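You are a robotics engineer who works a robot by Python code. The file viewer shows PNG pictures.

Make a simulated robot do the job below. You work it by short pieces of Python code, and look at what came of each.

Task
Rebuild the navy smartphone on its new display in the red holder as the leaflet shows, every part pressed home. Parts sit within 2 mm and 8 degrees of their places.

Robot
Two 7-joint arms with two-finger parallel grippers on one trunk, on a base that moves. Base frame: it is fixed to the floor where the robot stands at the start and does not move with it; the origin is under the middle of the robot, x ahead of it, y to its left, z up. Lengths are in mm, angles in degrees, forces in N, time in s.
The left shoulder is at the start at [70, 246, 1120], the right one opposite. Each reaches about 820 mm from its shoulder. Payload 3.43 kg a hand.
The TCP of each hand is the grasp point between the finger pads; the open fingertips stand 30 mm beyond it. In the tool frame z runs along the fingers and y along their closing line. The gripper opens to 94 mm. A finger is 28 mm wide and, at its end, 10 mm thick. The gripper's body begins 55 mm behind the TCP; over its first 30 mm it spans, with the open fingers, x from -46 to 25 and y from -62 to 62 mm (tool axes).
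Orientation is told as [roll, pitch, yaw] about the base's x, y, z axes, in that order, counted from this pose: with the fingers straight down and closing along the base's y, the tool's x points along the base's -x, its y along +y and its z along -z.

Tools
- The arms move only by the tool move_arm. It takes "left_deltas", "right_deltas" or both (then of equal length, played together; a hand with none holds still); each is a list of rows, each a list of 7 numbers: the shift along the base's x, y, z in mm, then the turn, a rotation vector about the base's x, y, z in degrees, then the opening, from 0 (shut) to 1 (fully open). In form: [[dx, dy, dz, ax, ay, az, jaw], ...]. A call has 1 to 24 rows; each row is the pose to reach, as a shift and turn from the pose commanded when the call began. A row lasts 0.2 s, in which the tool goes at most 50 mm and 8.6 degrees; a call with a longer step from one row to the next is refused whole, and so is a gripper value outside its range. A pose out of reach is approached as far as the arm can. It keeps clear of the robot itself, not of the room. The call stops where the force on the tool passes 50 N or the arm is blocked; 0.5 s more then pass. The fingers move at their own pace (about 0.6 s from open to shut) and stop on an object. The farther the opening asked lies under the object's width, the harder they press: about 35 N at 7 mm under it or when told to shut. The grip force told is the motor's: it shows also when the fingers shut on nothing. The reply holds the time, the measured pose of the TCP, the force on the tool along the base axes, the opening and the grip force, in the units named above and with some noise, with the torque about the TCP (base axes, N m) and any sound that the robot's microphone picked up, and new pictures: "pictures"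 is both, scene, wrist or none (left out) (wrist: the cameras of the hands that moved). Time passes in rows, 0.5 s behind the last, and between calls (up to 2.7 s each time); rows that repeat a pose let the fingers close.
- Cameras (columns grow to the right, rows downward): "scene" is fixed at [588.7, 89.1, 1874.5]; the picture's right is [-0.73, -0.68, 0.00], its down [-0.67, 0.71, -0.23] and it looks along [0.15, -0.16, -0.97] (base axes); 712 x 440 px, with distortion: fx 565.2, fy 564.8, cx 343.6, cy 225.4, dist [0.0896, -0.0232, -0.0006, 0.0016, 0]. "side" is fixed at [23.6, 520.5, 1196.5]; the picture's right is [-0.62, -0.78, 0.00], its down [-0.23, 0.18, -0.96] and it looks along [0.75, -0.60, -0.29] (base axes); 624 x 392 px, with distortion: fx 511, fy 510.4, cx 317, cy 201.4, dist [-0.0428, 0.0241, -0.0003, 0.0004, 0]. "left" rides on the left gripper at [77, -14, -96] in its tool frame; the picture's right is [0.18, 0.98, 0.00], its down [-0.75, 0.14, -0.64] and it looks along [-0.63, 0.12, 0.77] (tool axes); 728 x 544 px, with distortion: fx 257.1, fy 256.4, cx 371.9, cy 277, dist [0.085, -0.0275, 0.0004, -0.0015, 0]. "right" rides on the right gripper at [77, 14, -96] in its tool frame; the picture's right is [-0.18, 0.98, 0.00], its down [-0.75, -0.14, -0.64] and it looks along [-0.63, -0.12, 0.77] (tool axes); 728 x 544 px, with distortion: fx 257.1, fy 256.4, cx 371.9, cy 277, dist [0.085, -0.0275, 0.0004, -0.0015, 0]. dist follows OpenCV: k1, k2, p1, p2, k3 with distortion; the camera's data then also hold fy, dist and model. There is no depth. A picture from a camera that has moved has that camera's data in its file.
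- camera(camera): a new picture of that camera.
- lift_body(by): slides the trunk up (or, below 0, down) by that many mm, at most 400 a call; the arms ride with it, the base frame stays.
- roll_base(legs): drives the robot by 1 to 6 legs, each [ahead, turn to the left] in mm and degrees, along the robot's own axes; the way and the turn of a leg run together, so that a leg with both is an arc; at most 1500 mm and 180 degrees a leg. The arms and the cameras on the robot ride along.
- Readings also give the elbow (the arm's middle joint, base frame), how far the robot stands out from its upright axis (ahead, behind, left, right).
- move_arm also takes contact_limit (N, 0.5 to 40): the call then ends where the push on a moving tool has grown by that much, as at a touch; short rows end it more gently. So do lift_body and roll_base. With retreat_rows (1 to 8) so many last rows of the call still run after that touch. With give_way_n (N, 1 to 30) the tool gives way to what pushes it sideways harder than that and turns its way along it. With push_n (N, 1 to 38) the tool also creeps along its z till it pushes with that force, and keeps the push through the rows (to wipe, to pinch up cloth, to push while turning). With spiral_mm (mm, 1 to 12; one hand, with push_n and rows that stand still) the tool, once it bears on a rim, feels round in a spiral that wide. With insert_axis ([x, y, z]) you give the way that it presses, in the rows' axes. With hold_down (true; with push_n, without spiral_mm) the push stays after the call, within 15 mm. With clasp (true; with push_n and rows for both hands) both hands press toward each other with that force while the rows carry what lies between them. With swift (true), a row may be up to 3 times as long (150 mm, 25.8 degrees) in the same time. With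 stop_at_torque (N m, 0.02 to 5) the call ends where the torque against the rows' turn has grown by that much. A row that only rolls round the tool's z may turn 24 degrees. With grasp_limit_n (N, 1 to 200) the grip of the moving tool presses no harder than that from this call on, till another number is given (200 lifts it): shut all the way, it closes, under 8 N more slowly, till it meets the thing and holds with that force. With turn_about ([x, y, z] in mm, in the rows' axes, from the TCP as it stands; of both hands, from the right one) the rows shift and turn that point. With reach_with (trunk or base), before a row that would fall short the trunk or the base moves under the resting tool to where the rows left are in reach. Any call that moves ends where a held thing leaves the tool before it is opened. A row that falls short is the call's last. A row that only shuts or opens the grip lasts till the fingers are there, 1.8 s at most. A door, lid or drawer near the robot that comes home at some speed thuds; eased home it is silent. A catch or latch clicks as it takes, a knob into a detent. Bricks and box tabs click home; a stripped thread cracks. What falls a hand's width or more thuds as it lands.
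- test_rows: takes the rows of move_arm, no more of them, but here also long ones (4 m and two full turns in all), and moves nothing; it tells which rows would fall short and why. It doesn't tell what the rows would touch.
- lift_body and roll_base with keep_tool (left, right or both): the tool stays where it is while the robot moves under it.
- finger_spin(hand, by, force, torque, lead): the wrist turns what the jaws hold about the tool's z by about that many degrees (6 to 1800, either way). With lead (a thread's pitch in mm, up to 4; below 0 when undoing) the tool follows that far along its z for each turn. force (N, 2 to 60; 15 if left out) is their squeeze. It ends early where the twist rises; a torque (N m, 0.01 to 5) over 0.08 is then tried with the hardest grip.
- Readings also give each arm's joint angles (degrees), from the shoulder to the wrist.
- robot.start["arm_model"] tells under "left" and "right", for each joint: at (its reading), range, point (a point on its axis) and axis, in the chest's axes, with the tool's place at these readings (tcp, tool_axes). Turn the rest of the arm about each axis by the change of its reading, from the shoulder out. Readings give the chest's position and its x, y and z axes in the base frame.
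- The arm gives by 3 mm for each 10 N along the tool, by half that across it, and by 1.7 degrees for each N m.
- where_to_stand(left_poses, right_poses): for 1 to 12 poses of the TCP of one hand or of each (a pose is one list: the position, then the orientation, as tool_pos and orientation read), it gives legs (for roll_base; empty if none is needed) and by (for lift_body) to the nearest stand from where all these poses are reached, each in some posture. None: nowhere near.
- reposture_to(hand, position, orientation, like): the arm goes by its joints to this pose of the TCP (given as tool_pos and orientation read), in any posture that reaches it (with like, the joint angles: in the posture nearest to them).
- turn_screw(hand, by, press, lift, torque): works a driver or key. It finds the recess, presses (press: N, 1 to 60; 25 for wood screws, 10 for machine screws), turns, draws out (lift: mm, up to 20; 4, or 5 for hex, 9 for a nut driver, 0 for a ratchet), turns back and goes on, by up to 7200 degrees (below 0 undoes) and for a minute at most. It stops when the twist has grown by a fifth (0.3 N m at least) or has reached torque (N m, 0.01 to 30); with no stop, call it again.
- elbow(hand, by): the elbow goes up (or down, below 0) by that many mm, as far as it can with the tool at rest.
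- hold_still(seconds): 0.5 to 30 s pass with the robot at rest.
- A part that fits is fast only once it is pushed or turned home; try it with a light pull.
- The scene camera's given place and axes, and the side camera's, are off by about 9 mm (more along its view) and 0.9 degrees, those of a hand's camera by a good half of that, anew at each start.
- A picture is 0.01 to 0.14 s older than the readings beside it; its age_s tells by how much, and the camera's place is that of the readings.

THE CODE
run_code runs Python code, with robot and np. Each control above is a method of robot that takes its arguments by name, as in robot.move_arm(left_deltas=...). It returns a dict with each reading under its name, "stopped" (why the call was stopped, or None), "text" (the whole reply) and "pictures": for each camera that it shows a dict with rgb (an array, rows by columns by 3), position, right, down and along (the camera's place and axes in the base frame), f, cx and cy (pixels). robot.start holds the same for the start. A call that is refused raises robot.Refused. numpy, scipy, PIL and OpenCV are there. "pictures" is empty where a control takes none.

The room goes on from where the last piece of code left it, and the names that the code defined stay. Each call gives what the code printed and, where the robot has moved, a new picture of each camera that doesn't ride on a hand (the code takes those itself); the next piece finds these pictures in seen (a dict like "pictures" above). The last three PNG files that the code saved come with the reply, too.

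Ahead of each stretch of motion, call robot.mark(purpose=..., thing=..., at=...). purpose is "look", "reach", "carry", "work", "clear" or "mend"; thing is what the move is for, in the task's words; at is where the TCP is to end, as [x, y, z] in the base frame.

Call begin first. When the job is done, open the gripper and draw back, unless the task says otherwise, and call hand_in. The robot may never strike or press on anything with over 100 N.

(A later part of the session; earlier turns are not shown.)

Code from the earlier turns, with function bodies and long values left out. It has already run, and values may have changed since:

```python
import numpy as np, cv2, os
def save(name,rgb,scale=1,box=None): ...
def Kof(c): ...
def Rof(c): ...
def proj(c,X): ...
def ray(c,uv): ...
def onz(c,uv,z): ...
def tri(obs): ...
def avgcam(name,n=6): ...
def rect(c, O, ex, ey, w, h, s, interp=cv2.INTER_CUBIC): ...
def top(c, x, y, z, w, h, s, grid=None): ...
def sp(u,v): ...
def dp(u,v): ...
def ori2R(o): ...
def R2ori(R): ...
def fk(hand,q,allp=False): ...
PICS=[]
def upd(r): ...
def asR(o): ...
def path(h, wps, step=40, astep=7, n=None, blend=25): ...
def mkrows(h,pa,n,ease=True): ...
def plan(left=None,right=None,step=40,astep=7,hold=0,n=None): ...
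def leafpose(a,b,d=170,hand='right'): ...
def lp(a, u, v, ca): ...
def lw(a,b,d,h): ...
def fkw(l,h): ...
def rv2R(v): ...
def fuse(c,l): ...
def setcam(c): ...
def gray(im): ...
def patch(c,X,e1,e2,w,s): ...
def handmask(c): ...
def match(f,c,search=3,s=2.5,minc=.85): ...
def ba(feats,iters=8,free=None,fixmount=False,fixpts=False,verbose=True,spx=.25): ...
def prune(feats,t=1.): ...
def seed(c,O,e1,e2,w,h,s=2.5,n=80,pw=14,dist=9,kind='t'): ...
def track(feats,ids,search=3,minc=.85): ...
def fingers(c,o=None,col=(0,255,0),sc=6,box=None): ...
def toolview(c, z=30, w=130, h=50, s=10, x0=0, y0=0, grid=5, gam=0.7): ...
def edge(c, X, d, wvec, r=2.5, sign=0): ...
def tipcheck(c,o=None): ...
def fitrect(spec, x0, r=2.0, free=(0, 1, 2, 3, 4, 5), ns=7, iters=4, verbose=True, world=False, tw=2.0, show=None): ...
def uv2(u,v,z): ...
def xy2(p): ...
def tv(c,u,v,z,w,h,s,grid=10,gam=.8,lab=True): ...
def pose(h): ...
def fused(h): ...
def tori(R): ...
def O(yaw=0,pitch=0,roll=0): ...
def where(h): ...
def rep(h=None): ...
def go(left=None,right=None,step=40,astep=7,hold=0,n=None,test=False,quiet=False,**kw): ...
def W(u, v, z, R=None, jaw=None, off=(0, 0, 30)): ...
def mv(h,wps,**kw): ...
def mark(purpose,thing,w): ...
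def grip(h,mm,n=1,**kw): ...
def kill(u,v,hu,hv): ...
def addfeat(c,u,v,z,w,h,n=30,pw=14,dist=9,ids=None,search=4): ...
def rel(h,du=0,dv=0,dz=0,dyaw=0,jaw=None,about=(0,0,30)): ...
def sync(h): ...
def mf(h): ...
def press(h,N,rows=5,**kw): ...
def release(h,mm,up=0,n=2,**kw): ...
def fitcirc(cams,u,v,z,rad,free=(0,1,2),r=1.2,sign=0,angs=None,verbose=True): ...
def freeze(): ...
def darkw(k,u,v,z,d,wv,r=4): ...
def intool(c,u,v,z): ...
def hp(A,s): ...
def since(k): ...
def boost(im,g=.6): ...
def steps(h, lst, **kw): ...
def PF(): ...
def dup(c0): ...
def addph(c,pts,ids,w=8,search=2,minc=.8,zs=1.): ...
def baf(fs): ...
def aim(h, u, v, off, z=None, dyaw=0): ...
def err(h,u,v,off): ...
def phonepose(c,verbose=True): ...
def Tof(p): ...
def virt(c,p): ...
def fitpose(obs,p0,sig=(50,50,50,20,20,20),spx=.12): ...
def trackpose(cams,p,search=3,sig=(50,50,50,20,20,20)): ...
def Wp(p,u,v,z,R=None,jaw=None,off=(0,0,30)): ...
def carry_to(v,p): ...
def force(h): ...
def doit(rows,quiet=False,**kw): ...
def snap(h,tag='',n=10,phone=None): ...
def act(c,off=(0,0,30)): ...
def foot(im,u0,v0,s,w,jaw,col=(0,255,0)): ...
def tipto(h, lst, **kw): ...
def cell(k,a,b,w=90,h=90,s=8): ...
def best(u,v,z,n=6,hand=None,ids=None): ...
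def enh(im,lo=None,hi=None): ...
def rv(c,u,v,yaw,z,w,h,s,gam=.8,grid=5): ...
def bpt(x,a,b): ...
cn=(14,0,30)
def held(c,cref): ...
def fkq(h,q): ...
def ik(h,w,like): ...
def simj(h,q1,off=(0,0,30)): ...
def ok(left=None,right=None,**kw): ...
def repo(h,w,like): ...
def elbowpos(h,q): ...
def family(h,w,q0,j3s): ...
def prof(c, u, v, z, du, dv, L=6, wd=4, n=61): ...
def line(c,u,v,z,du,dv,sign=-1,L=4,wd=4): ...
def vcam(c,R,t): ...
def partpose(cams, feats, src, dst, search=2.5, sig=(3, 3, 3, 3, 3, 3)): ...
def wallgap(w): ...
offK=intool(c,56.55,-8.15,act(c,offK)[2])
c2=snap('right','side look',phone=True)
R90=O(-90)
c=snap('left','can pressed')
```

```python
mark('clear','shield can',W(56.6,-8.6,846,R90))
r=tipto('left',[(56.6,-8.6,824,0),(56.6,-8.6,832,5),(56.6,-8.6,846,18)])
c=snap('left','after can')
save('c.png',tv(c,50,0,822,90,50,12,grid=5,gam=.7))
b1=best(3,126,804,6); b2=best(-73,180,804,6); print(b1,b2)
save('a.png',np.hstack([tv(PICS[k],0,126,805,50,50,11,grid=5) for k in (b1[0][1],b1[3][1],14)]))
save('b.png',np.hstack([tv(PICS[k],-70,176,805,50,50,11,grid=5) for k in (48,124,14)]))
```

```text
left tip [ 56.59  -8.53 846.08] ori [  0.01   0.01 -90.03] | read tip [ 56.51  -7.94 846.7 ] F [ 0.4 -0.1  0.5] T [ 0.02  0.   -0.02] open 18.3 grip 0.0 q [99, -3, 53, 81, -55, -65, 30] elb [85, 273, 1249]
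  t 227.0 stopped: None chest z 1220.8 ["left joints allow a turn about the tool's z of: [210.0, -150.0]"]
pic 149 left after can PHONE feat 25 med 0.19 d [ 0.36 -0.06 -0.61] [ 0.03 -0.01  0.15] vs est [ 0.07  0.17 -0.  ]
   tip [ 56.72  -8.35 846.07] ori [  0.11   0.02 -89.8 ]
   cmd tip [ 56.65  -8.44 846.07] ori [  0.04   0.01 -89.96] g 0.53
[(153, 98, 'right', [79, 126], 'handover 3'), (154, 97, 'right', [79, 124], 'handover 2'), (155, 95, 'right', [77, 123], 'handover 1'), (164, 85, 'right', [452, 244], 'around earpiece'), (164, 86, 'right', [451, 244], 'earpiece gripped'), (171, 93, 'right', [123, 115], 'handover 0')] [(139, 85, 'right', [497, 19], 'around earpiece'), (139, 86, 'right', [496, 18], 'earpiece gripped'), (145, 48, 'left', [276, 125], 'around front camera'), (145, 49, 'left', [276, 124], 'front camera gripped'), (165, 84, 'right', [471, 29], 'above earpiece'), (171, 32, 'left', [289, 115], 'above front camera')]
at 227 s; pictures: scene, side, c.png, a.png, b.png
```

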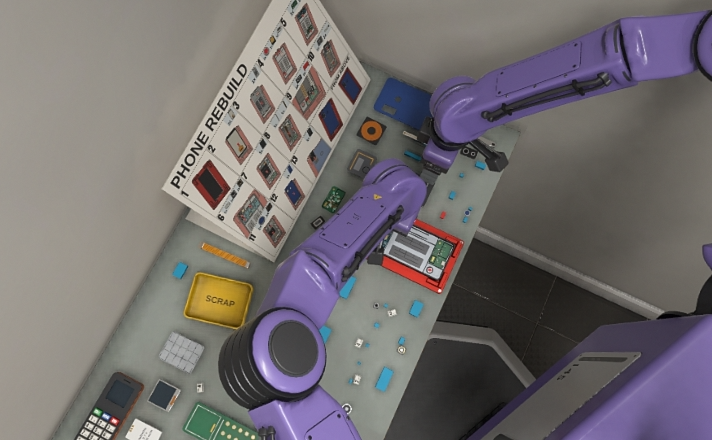

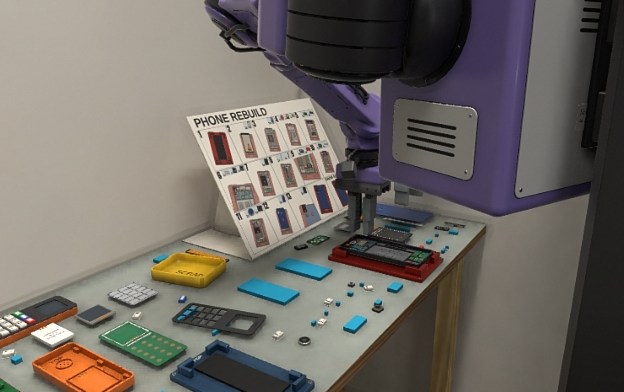

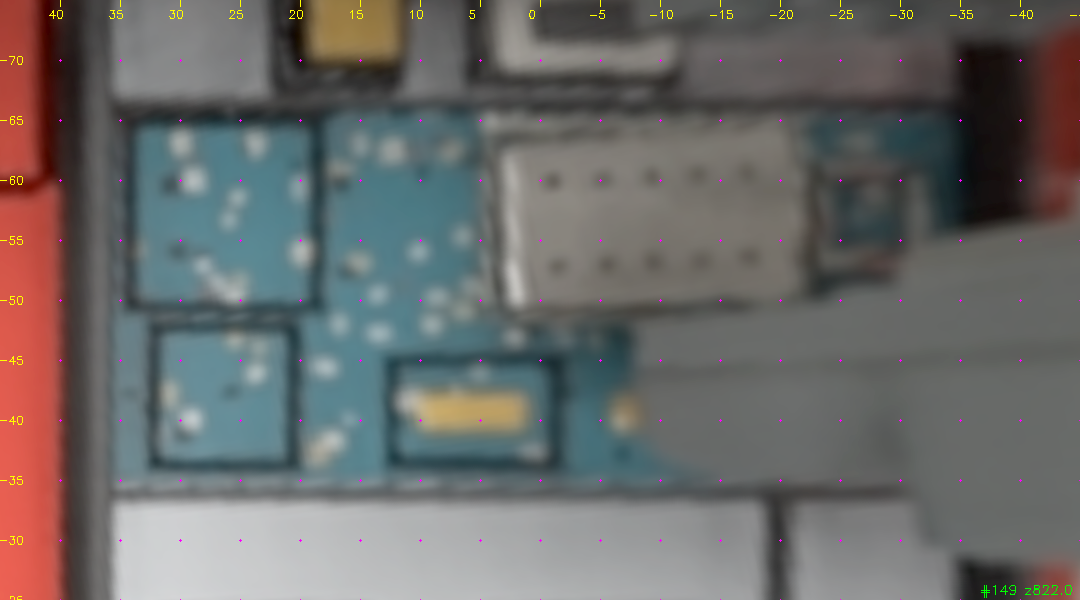

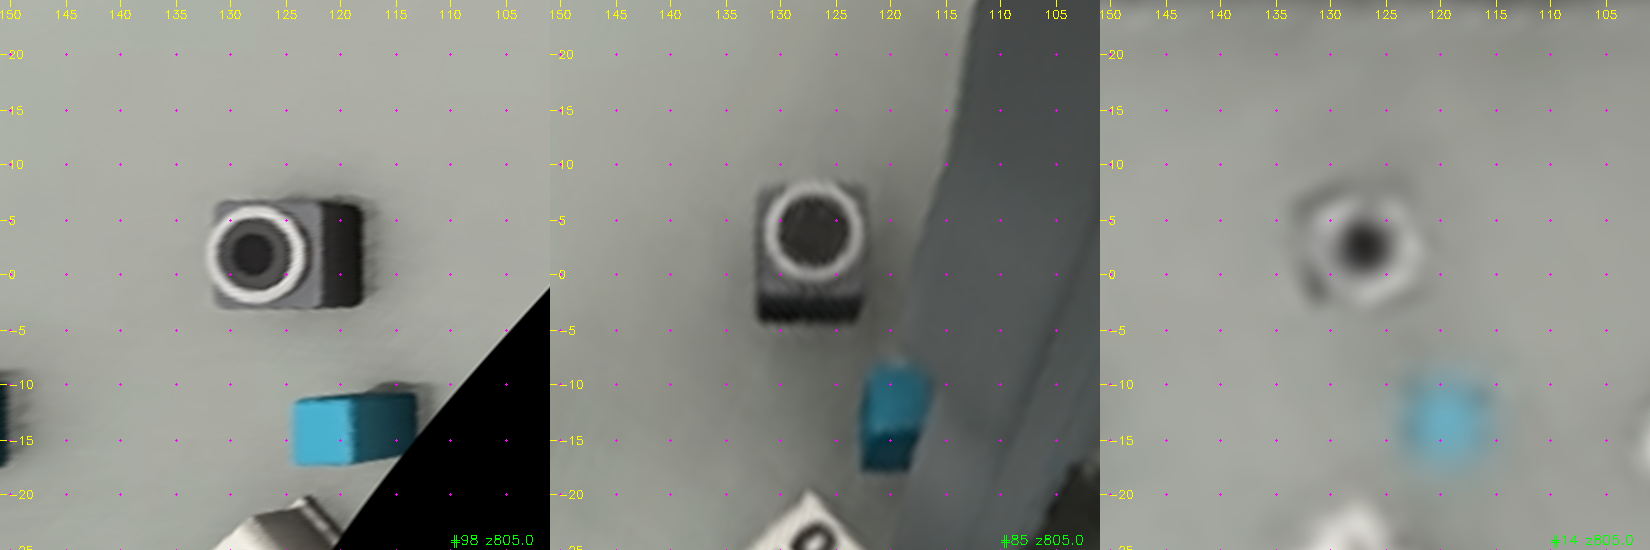

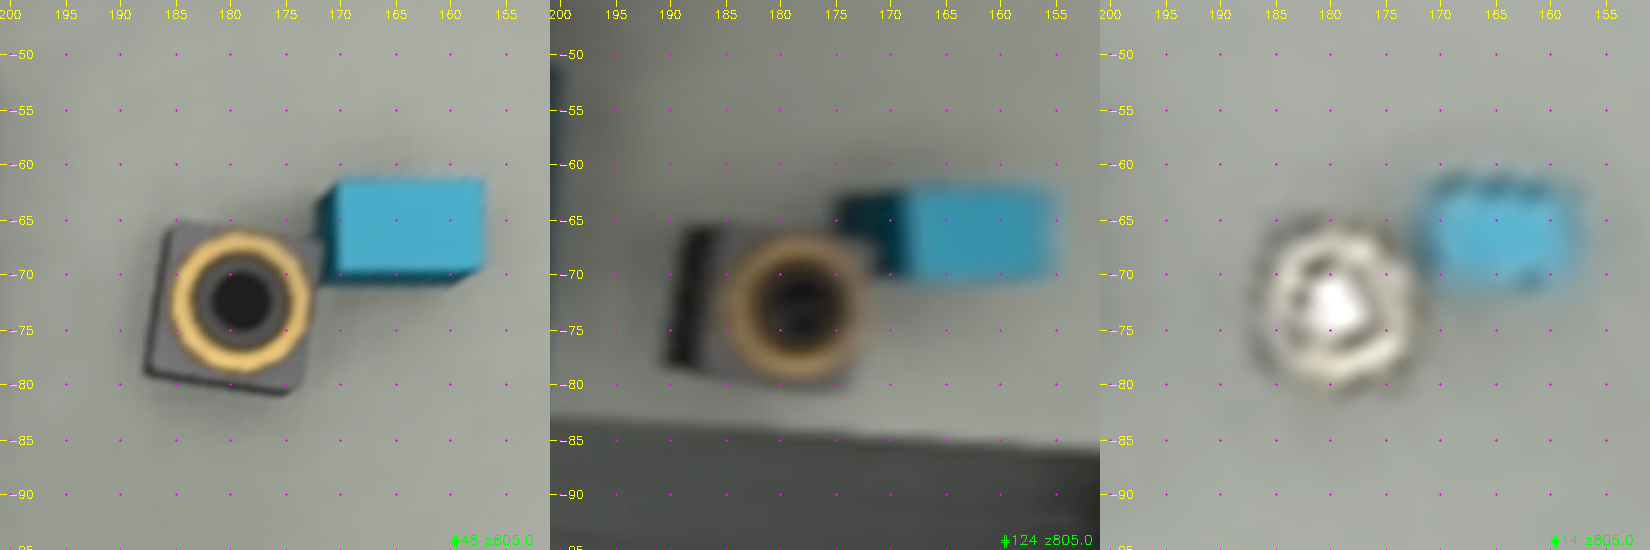

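```python
S1=np.array([2.2,126.8,.5,4.9,4.9,804.2])
R0=O(.5)
wl=[W(45,40,858,O(-62),18),W(14,118,846,O(-8),17),W(9.2,126.8,820,R0,17)]
if ok(left=wl):
    mark('reach','silver-ring camera',W(9.2,126.8,801.2,R0))
    r=go(left=wl)
    c=snap('left','over silver camera'); print(act(c))
    x=fitrect([(k,s,-3,3,0) for k in (98,85,c) for s in 'LRTB' if (k,s) not in ((98,'R'),(98,'L'),(85,'B'),(85,'T')) and not (k is c and s in 'TB')],S1,r=.9,free=(0,1,2,3,4),ns=4)
    fitcirc([98,85,c],2.2,126.8,805.7,4.5,free=(0,1,2,3),r=.7)
    save('a.png',np.hstack([rv(k,*S1[:3],804.2,30,30,18) for k in (c,98,85)]))
```

```text
left tip [  9.21 127.11 819.61] ori [-0.03  0.    0.45] | read tip [  9.21 127.23 819.34] F [-0.3 -0.1 -0.2] T [ 0.01 -0.   -0.02] open 17.8 grip 0.0 q [121, -10, 30, 114, -61, -26, 123] elb [47, 265, 1345]
  t 231.0 stopped: None chest z 1218.4 ["left joints allow a turn about the tool's z of: [310.0, -50.0]"]
pic 150 left over silver camera table feat 21 med 0.11 d [ 0.71 -0.6   0.25] [ 0.03 -0.01  0.  ] vs est [ 0.69 -0.46  0.01]
   tip [  9.9  126.58 819.62] ori [-0.16  0.    0.1 ]
   cmd tip [  9.85 126.66 819.62] ori [-0.07  0.    0.35] g 0.94
[  9.9  126.58 819.62]
u 2.08 v 127.43 yaw -5.59 L 9.70 W 8.96 z 804.20 | 98T 0.01~0.52 98B 0.01~0.30 85L -0.12~0.34 85R 0.16~0.50 150L 0.04~0.24 150R -0.13~0.12
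circle u 1.99 v 126.73 D 8.34 z 805.85 rms 0.27 n 72
at 231 s; pictures: scene, side, a.png
```

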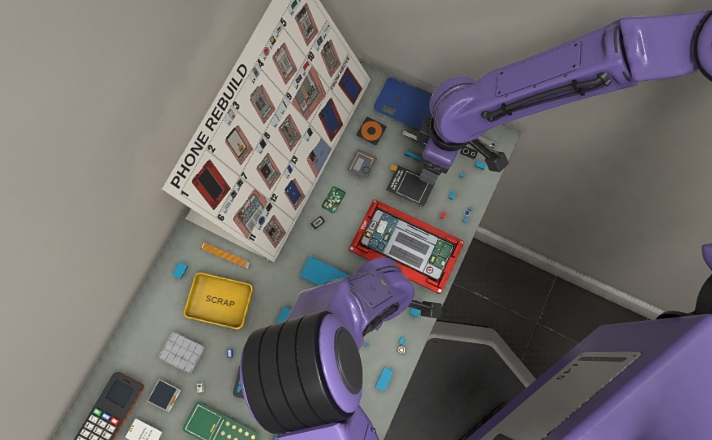

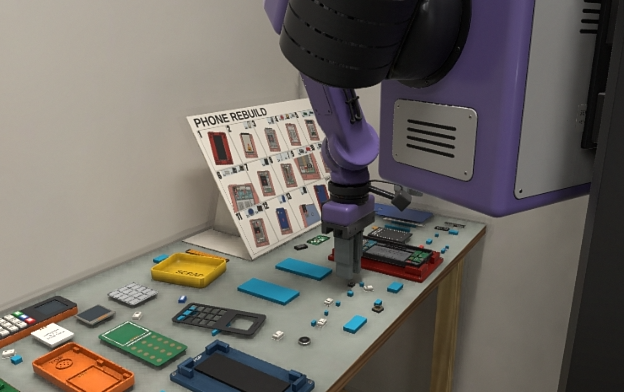

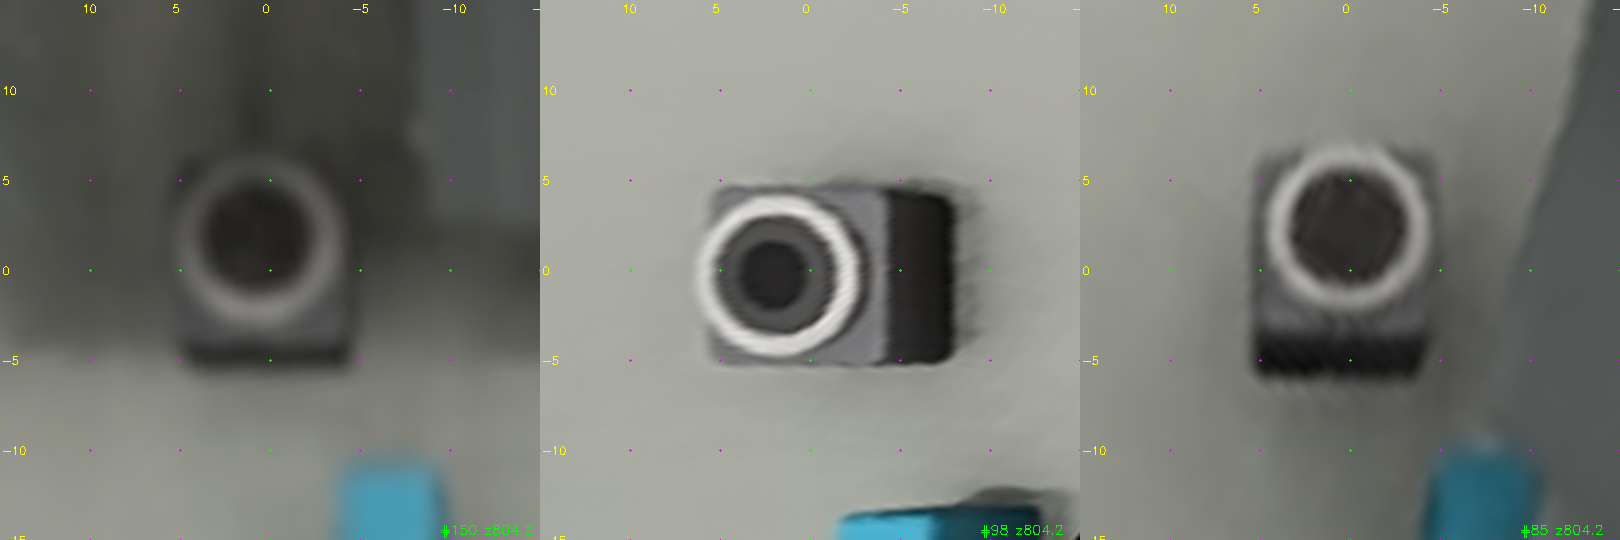

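```python
R0=O(.3)
r=mv('left',[W(9,127,808,R0,16),W(9,127,801.6,R0,15)],step=8)
c=snap('left','around silver'); print(act(c))
e=act(c)[2]-801.6
r=steps('left',[(0,0,-e*.4,0)]*4,grasp_limit_n=14)
c=snap('left','silver gripped'); print(act(c)); cS1=c
x=fitcirc([c],2,126.8,805.85,4.4,free=(0,1,2),r=.7,sign=-1)
save('a.png',rv(c,2,126.8,0,805.85,30,30,20))
```

```text
left tip [  8.89 127.02 801.52] ori [-0.02  0.    0.27] | read tip [  7.87 127.2  800.83] F [ 0.4  0.3 -0.4] T [ 0.    0.01 -0.03] open 16.3 grip 0.1 q [119, -12, 28, 112, -63, -23, 124] elb [42, 252, 1333]
  t 232.6 stopped: None chest z 1218.4 ["left joints allow a turn about the tool's z of: [310.0, -40.0]"]
pic 151 left around silver table feat 22 med 0.14 d [ 0.92 -0.49  0.54] [-0.   -0.01  0.  ] vs est [ 0.07 -0.51  0.17]
   tip [  8.97 126.44 801.7 ] ori [-0.14 -0.01  0.07]
   cmd tip [  8.93 126.74 801.61] ori [-0.05  0.    0.21] g 0.50
[  8.97 126.44 801.7 ]
left tip [  8.88 126.76 801.51] ori [-0.06  0.01  0.19] | read tip [  8.   127.08 800.53] F [-0.3  0.9 -0.5] T [ 0.01 -0.03  0.01] open 9.1 grip 20.8 q [119, -12, 28, 112, -63, -23, 124] elb [41, 252, 1332]
  t 234.0 stopped: None chest z 1218.4 ["left joints allow a turn about the tool's z of: [310.0, -40.0]"]
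pic 152 left silver gripped table feat 22 med 0.12 d [ 0.88 -0.5   0.57] [ 0.02 -0.03  0.04] vs est [ 0.17 -0.43 -0.09]
   tip [  9.05 126.3  801.43] ori [-0.11 -0.01  0.05]
   cmd tip [  8.94 126.61 801.48] ori [-0.07  0.    0.15] g 0.34
[  9.05 126.3  801.43]
circle u 2.96 v 125.79 D 9.98 z 805.85 rms 0.25 n 16
at 234 s; pictures: scene, side, a.png
```

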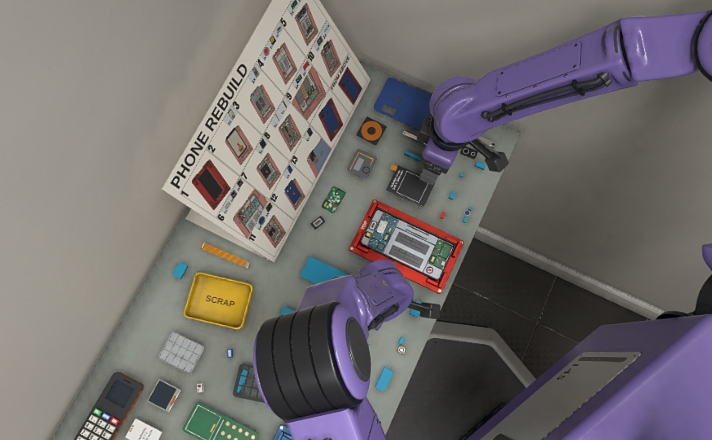

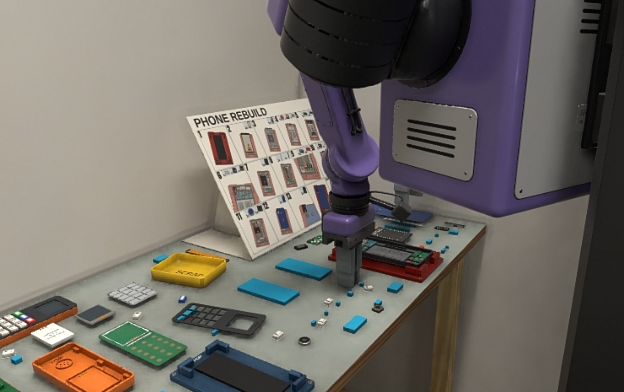

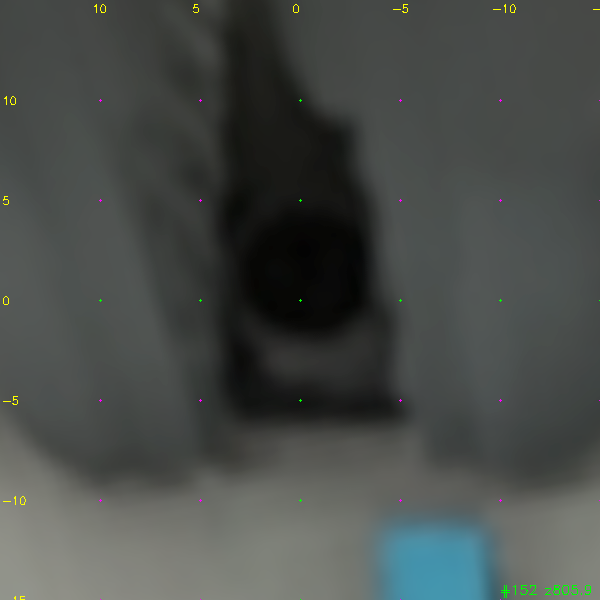

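```python
kill(2,127,10,10)
off1=intool(cS1,3.35,126.3,800.9); off1[1]=0; print(off1)
for z in (821.1,821.6): print(z,[(line(k,42,32.2,z,0,1,L=3)[1],line(k,42,20.2,z,0,1,L=3)[1],line(k,36.2,26,z,1,0,L=2.6)[0],line(k,48,28.5,z,1,0,L=2,wd=3)[0],'|',line(k,58,34,z,0,1,L=2.4)[1],line(k,58,18.2,z,0,1,L=3)[1],line(k,49.4,30,z,1,0,L=2,wd=3)[0]) for k in (149,148,131)])
T1=(42.1,26.2)
wl=[rel('left',dz=10),W(12,112,846,O(-15),off=off1),W(38,45,848,O(-78),off=off1),W(*T1,831,R90,off=off1)]
if ok(left=wl) and ok(left=wl+[W(*T1,817,R90,off=off1)]):
    mark('carry','silver-ring camera',W(*T1,820.6,R90,off=off1))
    r=go(left=wl)
    c=snap('left','silver over socket'); print(act(c,off1),tori(c['R']))
    save('b.png',tv(c,46,22,821.4,50,40,20,grid=5,gam=.6))
    save('a.png',np.hstack([rv(k,3.35,126.3,0,805.85,24,24,20,gam=.6) for k in (cS1,held(c,cS1))]))
```

```text
[ 5.7   0.   30.52]
821.1 [(31.95, 20.2, 36.14, 47.76, '|', 33.9, 18.22, 49.46), (31.94, 20.25, 36.16, 47.74, '|', 33.96, 18.26, 49.45), (32.05, 20.22, 36.16, 47.86, '|', 34.03, 18.24, 49.49)]
821.6 [(32.08, 20.36, 36.15, 47.74, '|', 34.02, 18.38, 49.43), (32.09, 20.43, 36.17, 47.71, '|', 34.09, 18.44, 49.42), (32.19, 20.38, 36.15, 47.82, '|', 34.15, 18.42, 49.45)]
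left tip [ 42.56  21.28 831.47] ori [  0.     0.02 -89.99] | read tip [ 42.91  21.93 831.43] F [-0.1 -0.4 -0.4] T [-0.04  0.    0.02] open 9.1 grip 21.1 q [101, -1, 50, 89, -60, -60, 33] elb [90, 284, 1256]
  t 237.6 stopped: None chest z 1220.5 ["left joints allow a turn about the tool's z of: [210.0, -150.0]"]
pic 153 left silver over socket PHONE feat 13 med 0.18 d [ 0.07 -0.3  -0.08] [0.02 0.   0.18] vs est [-0.16  0.03  0.08]
   tip [ 42.39  21.37 831.54] ori [ -0.01   0.14 -89.71]
   cmd tip [ 42.41  21.32 831.54] ori [ -0.     0.06 -89.9 ] g 0.94
[ 42.36  27.07 831.03] [ -0.01   0.14 -89.71]
at 238 s; pictures: scene, side, b.png, a.png
```

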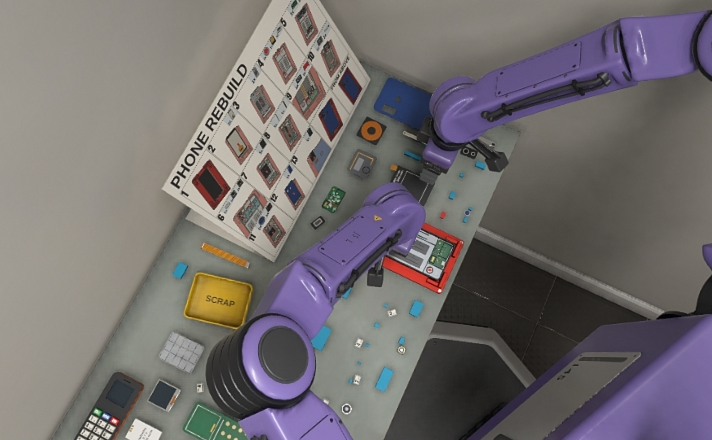

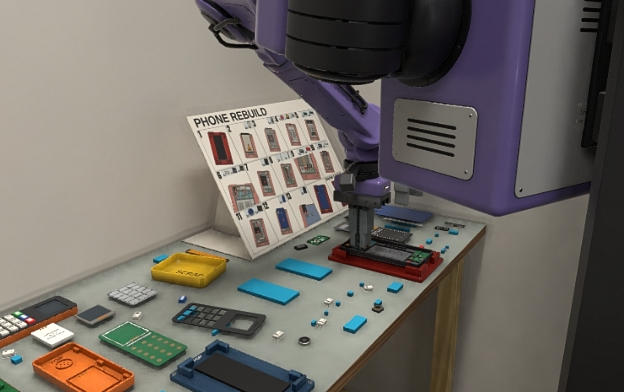

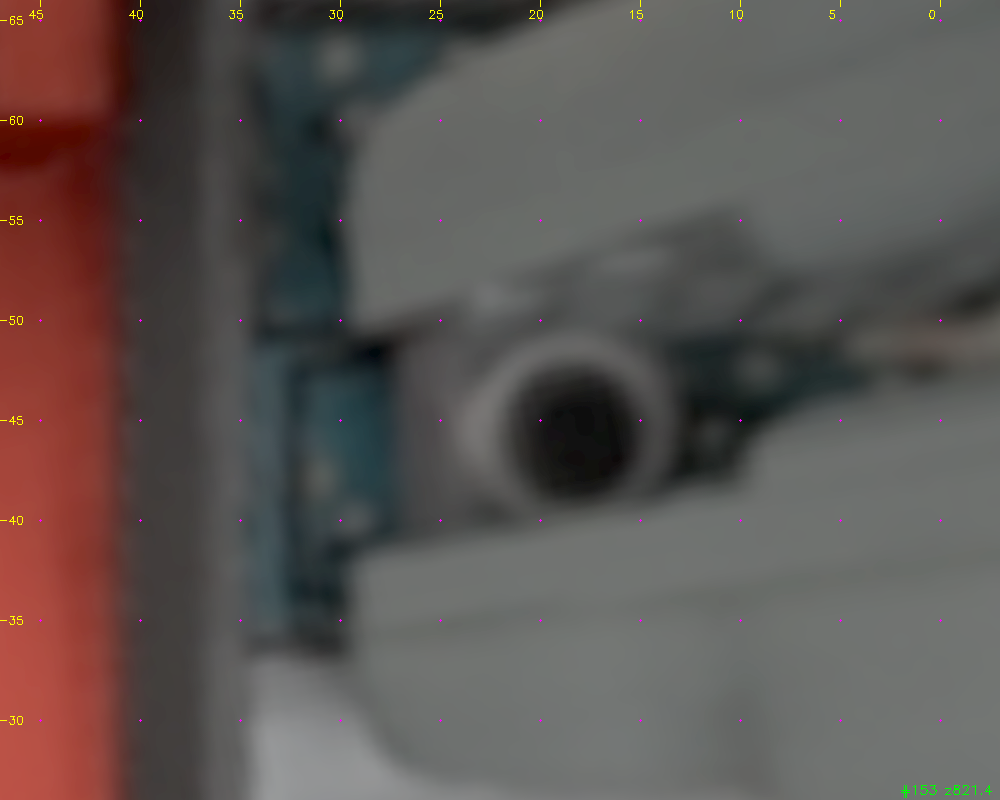

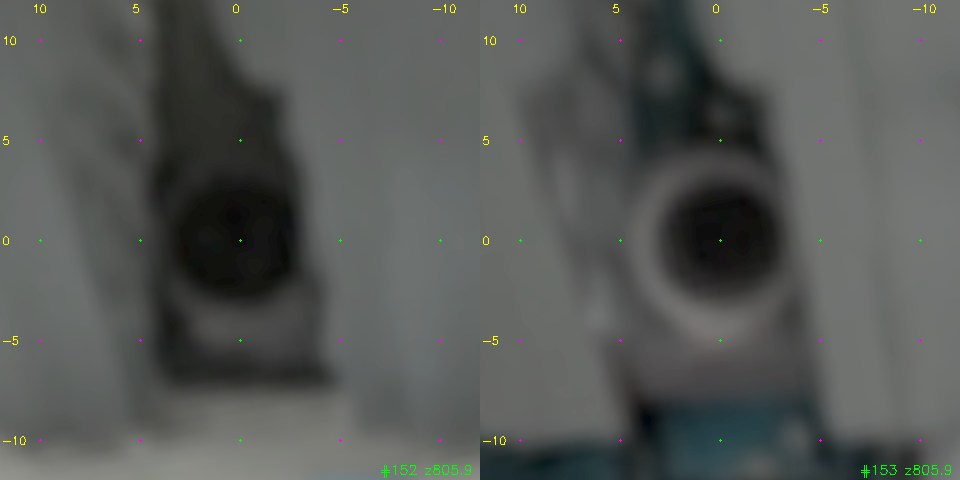

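```python
T1=(42.0,26.15)
r=mv('left',[W(*T1,824.5,R90,off=off1),W(*T1,820.4,R90,off=off1)],n=6,contact_limit=2.5)
c=snap('left','silver low'); print(act(c,off1),act(c),tori(c['R']))
save('b.png',tv(c,46,22,821.4,50,40,20,grid=5,gam=.6))
```

```text
left tip [ 41.98  20.5  820.93] ori [  0.  -0. -90.] | read tip [ 41.85  21.07 821.85] F [ 0.1 -0.3  2.3] T [ 0.   -0.03 -0.02] open 9.1 grip 21.3 q [99, -1, 50, 88, -61, -60, 33] elb [92, 282, 1244]
  t 239.2 stopped: None chest z 1219.8 ["left joints allow a turn about the tool's z of: [210.0, -150.0]"]
pic 154 left silver low PHONE feat 13 med 0.15 d [-0.08 -0.73 -0.17] [ 0.02  0.01 -0.02] vs est [-0.36 -0.58  0.7 ]
   tip [ 41.63  20.   821.62] ori [  0.01   0.14 -89.84]
   cmd tip [ 41.93  20.42 820.9 ] ori [  0.  -0. -90.] g 0.15
[ 41.61  25.7  821.11] [ 41.63  20.   821.62] [  0.01   0.14 -89.84]
at 239 s; pictures: scene, side, b.png
```

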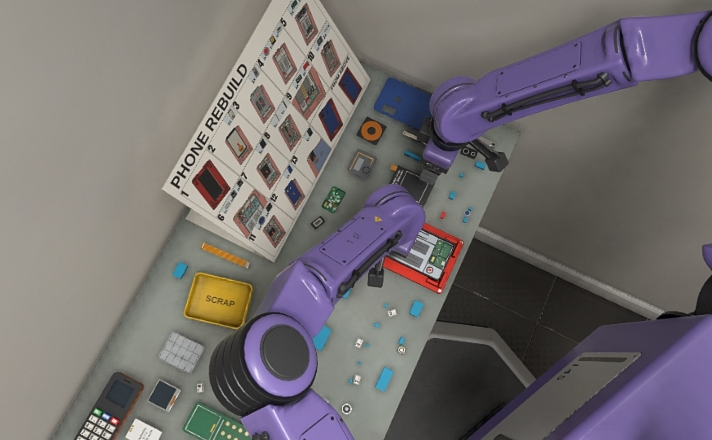

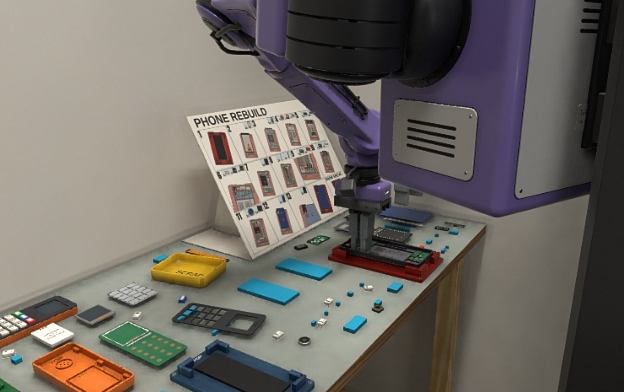

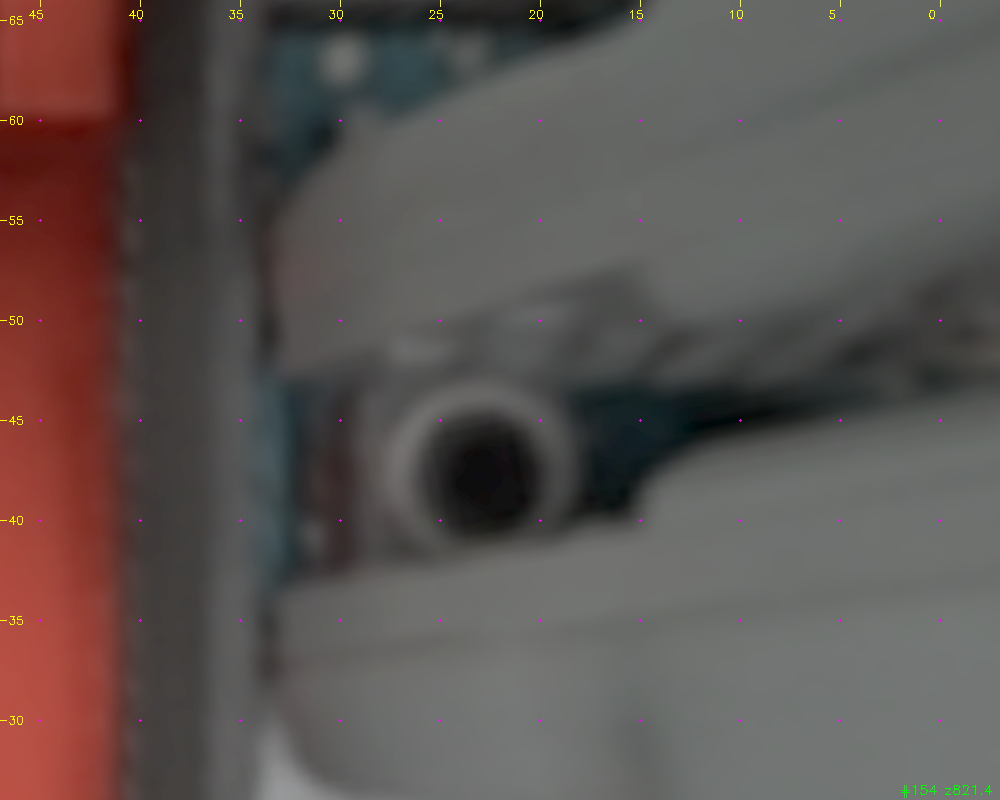

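```python
mark('work','silver-ring camera',rel('left',dz=-2.4))
r=steps('left',[(.1,.1,-1,0),(.1,.1,-2.4,0),(.1,.1,-2.4,0),(.1,.1,-2.4,0)]); print(mf('left'))
c=snap('left','silver pressed'); print(act(c,off1),act(c),tori(c['R']))
save('b.png',tv(c,46,22,821.4,50,40,20,grid=5,gam=.6))
```

```text
left tip [ 41.99  20.52 818.55] ori [  0.  -0. -90.] | read tip [ 41.94  20.37 821.32] F [ 1.3 -1.1  5.7] T [-0.02 -0.03  0.01] open 9.1 grip 20.7 q [99, -1, 50, 88, -61, -60, 33] elb [92, 282, 1244]
  t 240.4 stopped: None chest z 1219.8 ["left joints allow a turn about the tool's z of: [210.0, -150.0]", 'heard: snap']
[0.98 0.44 5.22]
pic 155 left silver pressed PHONE feat 12 med 0.20 d [ 0.   -0.73 -0.56] [ 0.02  0.   -0.08] vs est [-0.08 -0.84  2.11]
   tip [ 41.97  19.73 820.66] ori [  0.11   0.09 -89.79]
   cmd tip [ 41.95  20.44 818.53] ori [  0.  -0. -90.] g 0.13
[ 41.95  25.43 820.14] [ 41.97  19.73 820.66] [  0.11   0.09 -89.79]
at 240 s; pictures: scene, side, b.png
```

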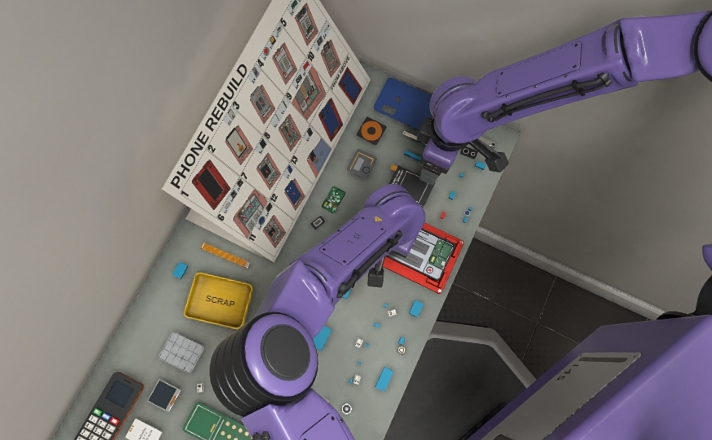

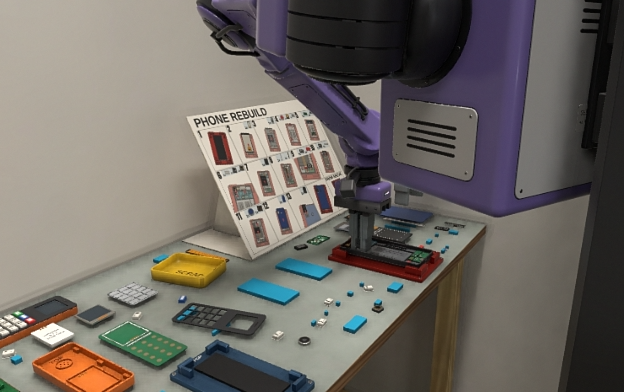

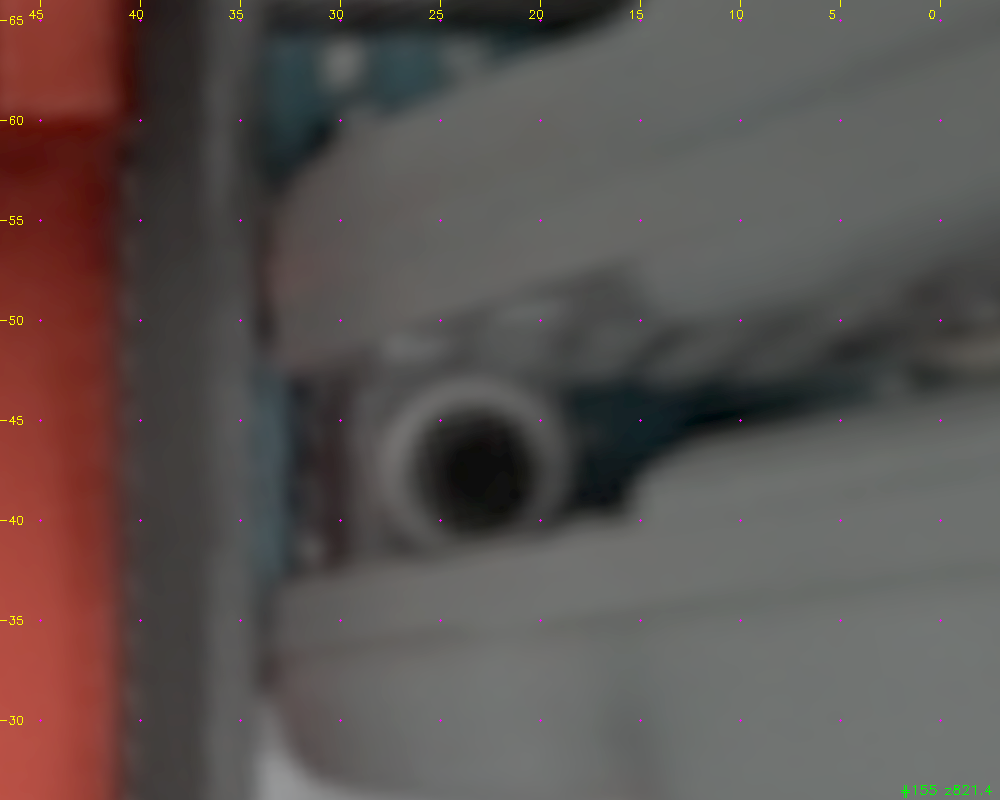

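```python
mark('clear','silver-ring camera',W(42,20.2,836,R90))
r=tipto('left',[(42,20.1,820.6,0),(42,20.1,821,14),(42,20.1,821.2,14),(42,20.1,828,14),(42,20.1,838,16)])
c=snap('left','after silver'); c2=snap('right','side look',phone=True)
save('c.png',np.hstack([tv(k,48,24,825.5,36,40,16,grid=5,gam=.6) for k in (c,c2)]))
G1=np.array([-73.2,179.7,-9,6.9,6.9,804.6])
RG=O(-99,10); cf=(-14,0,30)
g=bpt(G1,0,-3.5)
wl=[W(10,80,856,O(-93,3),20),W(g[0]+3,g[1]-8,842,RG,22,off=cf),W(*g,818,RG,22,off=cf)]
if ok(left=wl) and ok(left=wl+[W(*g,802,RG,20,off=cf)]):
    mark('reach','gold-ring camera',W(*g,802,RG,off=cf))
    r=go(left=wl)
    c=snap('left','over gold camera'); print(act(c,cf))
    fitcirc([48,124,85,c],-73.2,179.7,806.3,6.2,free=(0,1,2,3),r=.7,sign=-1)
    save('a.png',np.hstack([rv(k,*G1[:3],804.6,34,34,13) for k in (c,48,124,85)]))
    save('b.png',c['rgb'],4,(290,170,470,300))
```

```text
left tip [ 42.02  20.14 838.05] ori [  0.02   0.01 -89.97] | read tip [ 42.16  20.62 838.69] F [-0.1 -0.6  0.6] T [0.02 0.   0.01] open 15.8 grip 0.0 q [102, 0, 51, 90, -59, -61, 34] elb [90, 285, 1260]
  t 242.2 stopped: None chest z 1219.8 ["left joints allow a turn about the tool's z of: [210.0, -150.0]"]
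pic 156 left after silver PHONE feat 12 med 0.18 d [ 0.34 -0.57 -0.08] [0.02 0.   0.13] vs est [ 0.19 -0.54  0.53]
   tip [ 42.26  19.67 838.59] ori [  0.13   0.14 -89.69]
   cmd tip [ 42.12  19.93 838.29] ori [  0.05   0.05 -89.89] g 0.44
pic 157 right side look PHONE feat 24 med 0.16 d [ 0.21 -0.2  -0.1 ] [ 0.02 -0.    0.06] vs est [ 0.27  0.07 -0.27]
   tip [  19.68 -149.24  879.62] ori [0.22 0.04 0.25]
   cmd tip [  19.45 -149.31  879.85] ori [0.2  0.01 0.26] g 0.12
left tip [-72.02 189.77 820.74] ori [ -0.02  10.01 -99.01] | read tip [-73.02 189.61 821.46] F [ 0.2 -0.9 -0.5] T [ 0.01  0.01 -0.02] open 21.2 grip 0.0 q [110, -1, 43, 125, -76, -55, 56] elb [87, 287, 1295]
  t 244.4 stopped: None chest z 1219.6 ["left joints allow a turn about the tool's z of: [230.0, -120.0]"]
pic 158 left over gold camera table feat 10 med 0.06 d [ 0.06 -0.   -0.16] [ 0.02  0.05 -0.05] vs est [-0.88 -0.3   0.2 ]
   tip [-72.97 189.55 820.96] ori [ -0.22  10.13 -99.2 ]
   cmd tip [-72.8  189.54 820.92] ori [ -0.08  10.05 -99.07] g 0.87
[-75.17 175.95 818.49]
circle u -72.80 v 179.44 D 12.38 z 806.30 rms 0.21 n 91
at 244 s; pictures: scene, side, c.png, a.png, b.png
```

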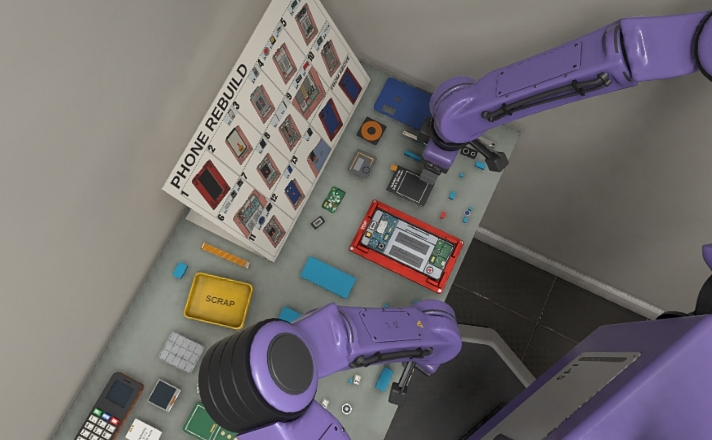

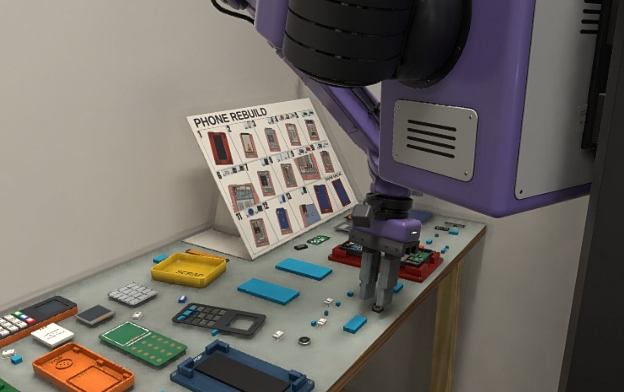

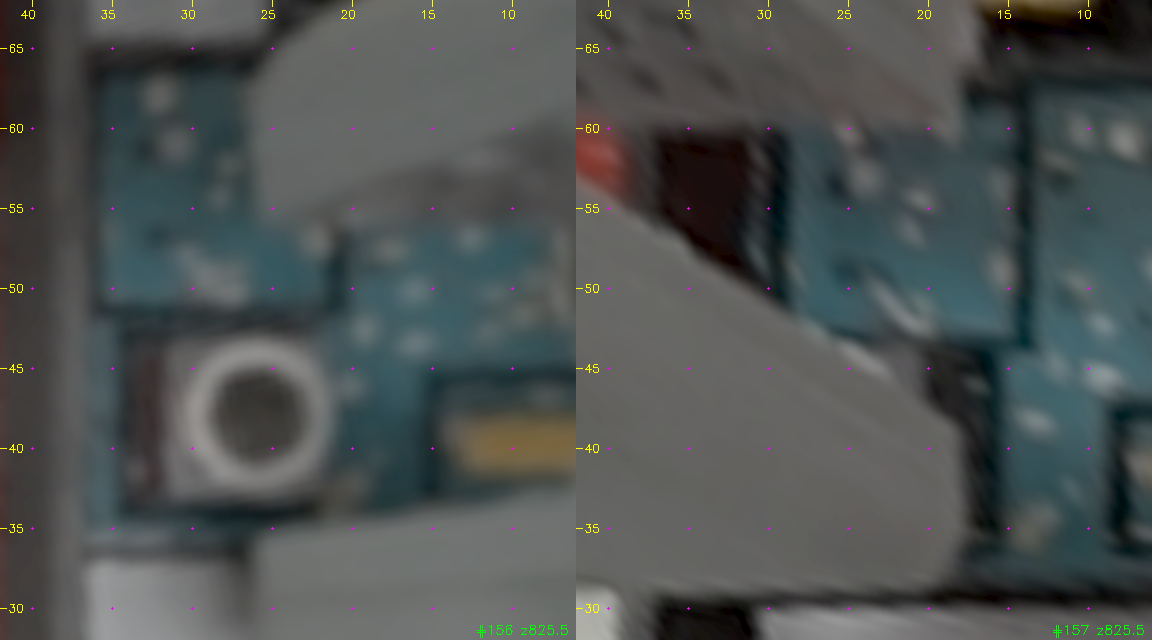

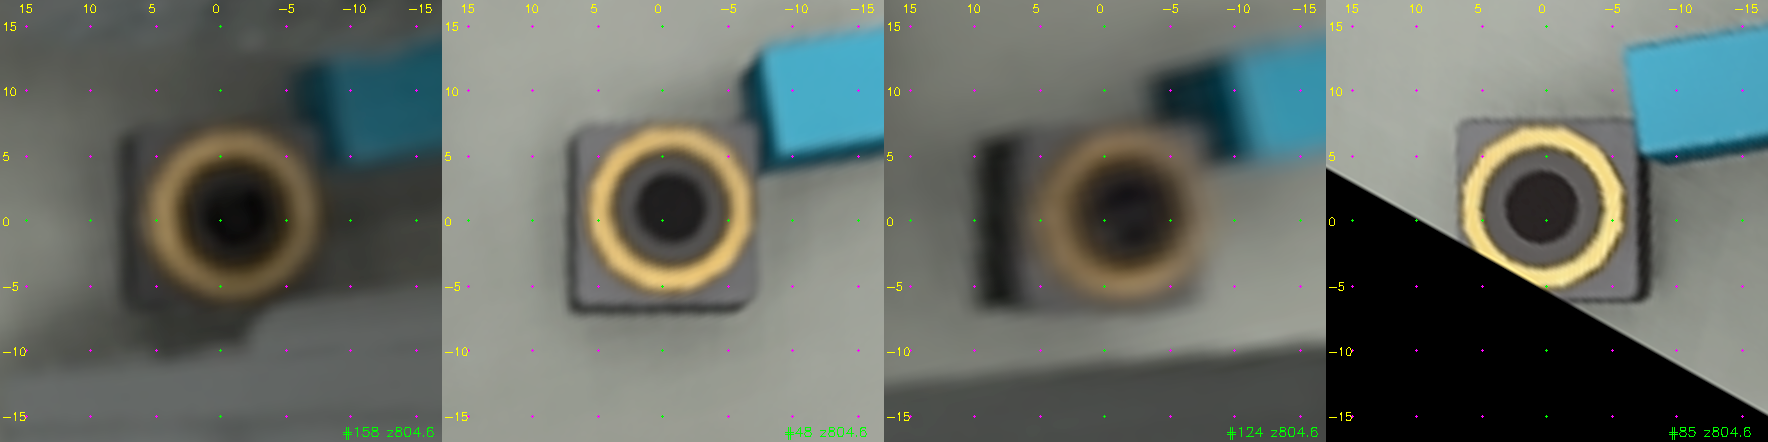

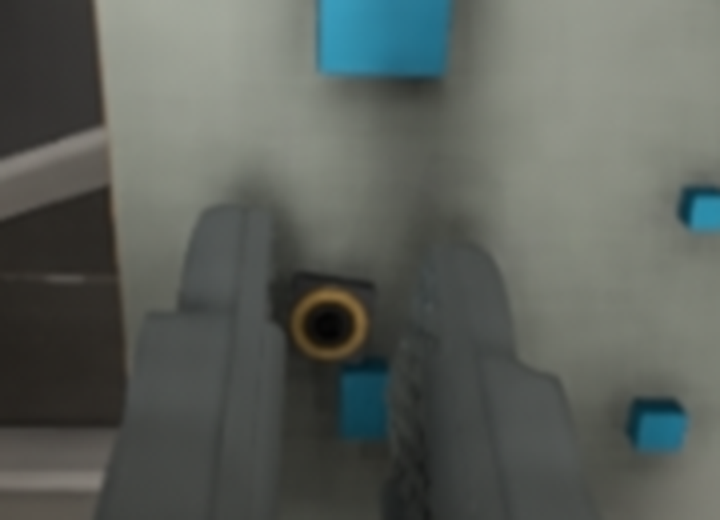

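```python
G1[:2]=(-72.85,179.45)
g=bpt(G1,0,-3.2)
r=mv('left',[W(*g,809,RG,20,off=cf),W(*g,802.2,RG,19,off=cf)],n=5,contact_limit=3)
c=snap('left','around gold'); print(act(c,cf),g)
e=act(c,cf)[2]-802.2
if not r['stopped']:
    r=steps('left',[(0,0,-e*.4,0)]*4,grasp_limit_n=7)
    c=snap('left','gold gripped'); print(act(c,cf)); cG1=c
    x=fitcirc([c],*G1[:2],806.3,6.2,free=(0,1,2),r=.7,sign=-1)
save('a.png',rv(c,*G1[:3],806.3,30,30,20,gam=.6))
```

```text
left tip [-71.15 189.8  804.66] ori [  0.     9.97 -99.01] | read tip [-70.71 188.77 804.9 ] F [ 0.5 -0.2 -0.7] T [-0.02  0.01 -0.02] open 19.4 grip 0.0 q [108, -2, 41, 123, -79, -53, 57] elb [88, 283, 1284]
  t 245.8 stopped: None chest z 1219.6 ["left joints allow a turn about the tool's z of: [230.0, -120.0]"]
pic 159 left around gold table feat 9 med 0.06 d [ 0.14  0.27 -0.41] [ 0.04  0.05 -0.04] vs est [ 0.79 -0.35 -0.11]
   tip [-70.38 189.36 804.53] ori [ -0.04   9.78 -99.16]
   cmd tip [-70.78 189.6  804.6 ] ori [ -0.01   9.91 -99.06] g 0.48
[-72.58 175.73 802.15] (np.float64(-73.35059028812873), np.float64(176.28939731009555))
left tip [-70.76 189.54 804.63] ori [ -0.01   9.89 -99.07] | read tip [-70.4  188.52 804.84] F [ 1.4  0.9 -0.2] T [ 0.02 -0.01  0.  ] open 13.2 grip 7.1 q [108, -2, 41, 123, -79, -53, 56] elb [88, 283, 1284]
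  t 247.4 stopped: None chest z 1219.6 ["left joints allow a turn about the tool's z of: [230.0, -120.0]"]
pic 160 left gold gripped table feat 9 med 0.06 d [-0.01  0.32 -0.49] [ 0.03  0.05 -0.02] vs est [ 0.55 -0.31 -0.27]
   tip [-70.24 189.18 804.35] ori [ -0.07   9.78 -99.16]
   cmd tip [-70.59 189.42 804.54] ori [ -0.03   9.86 -99.1 ] g 0.33
[-72.44 175.56 801.97]
circle u -72.54 v 179.10 D 13.30 z 806.30 rms 0.20 n 21
at 247 s; pictures: scene, side, a.png
```

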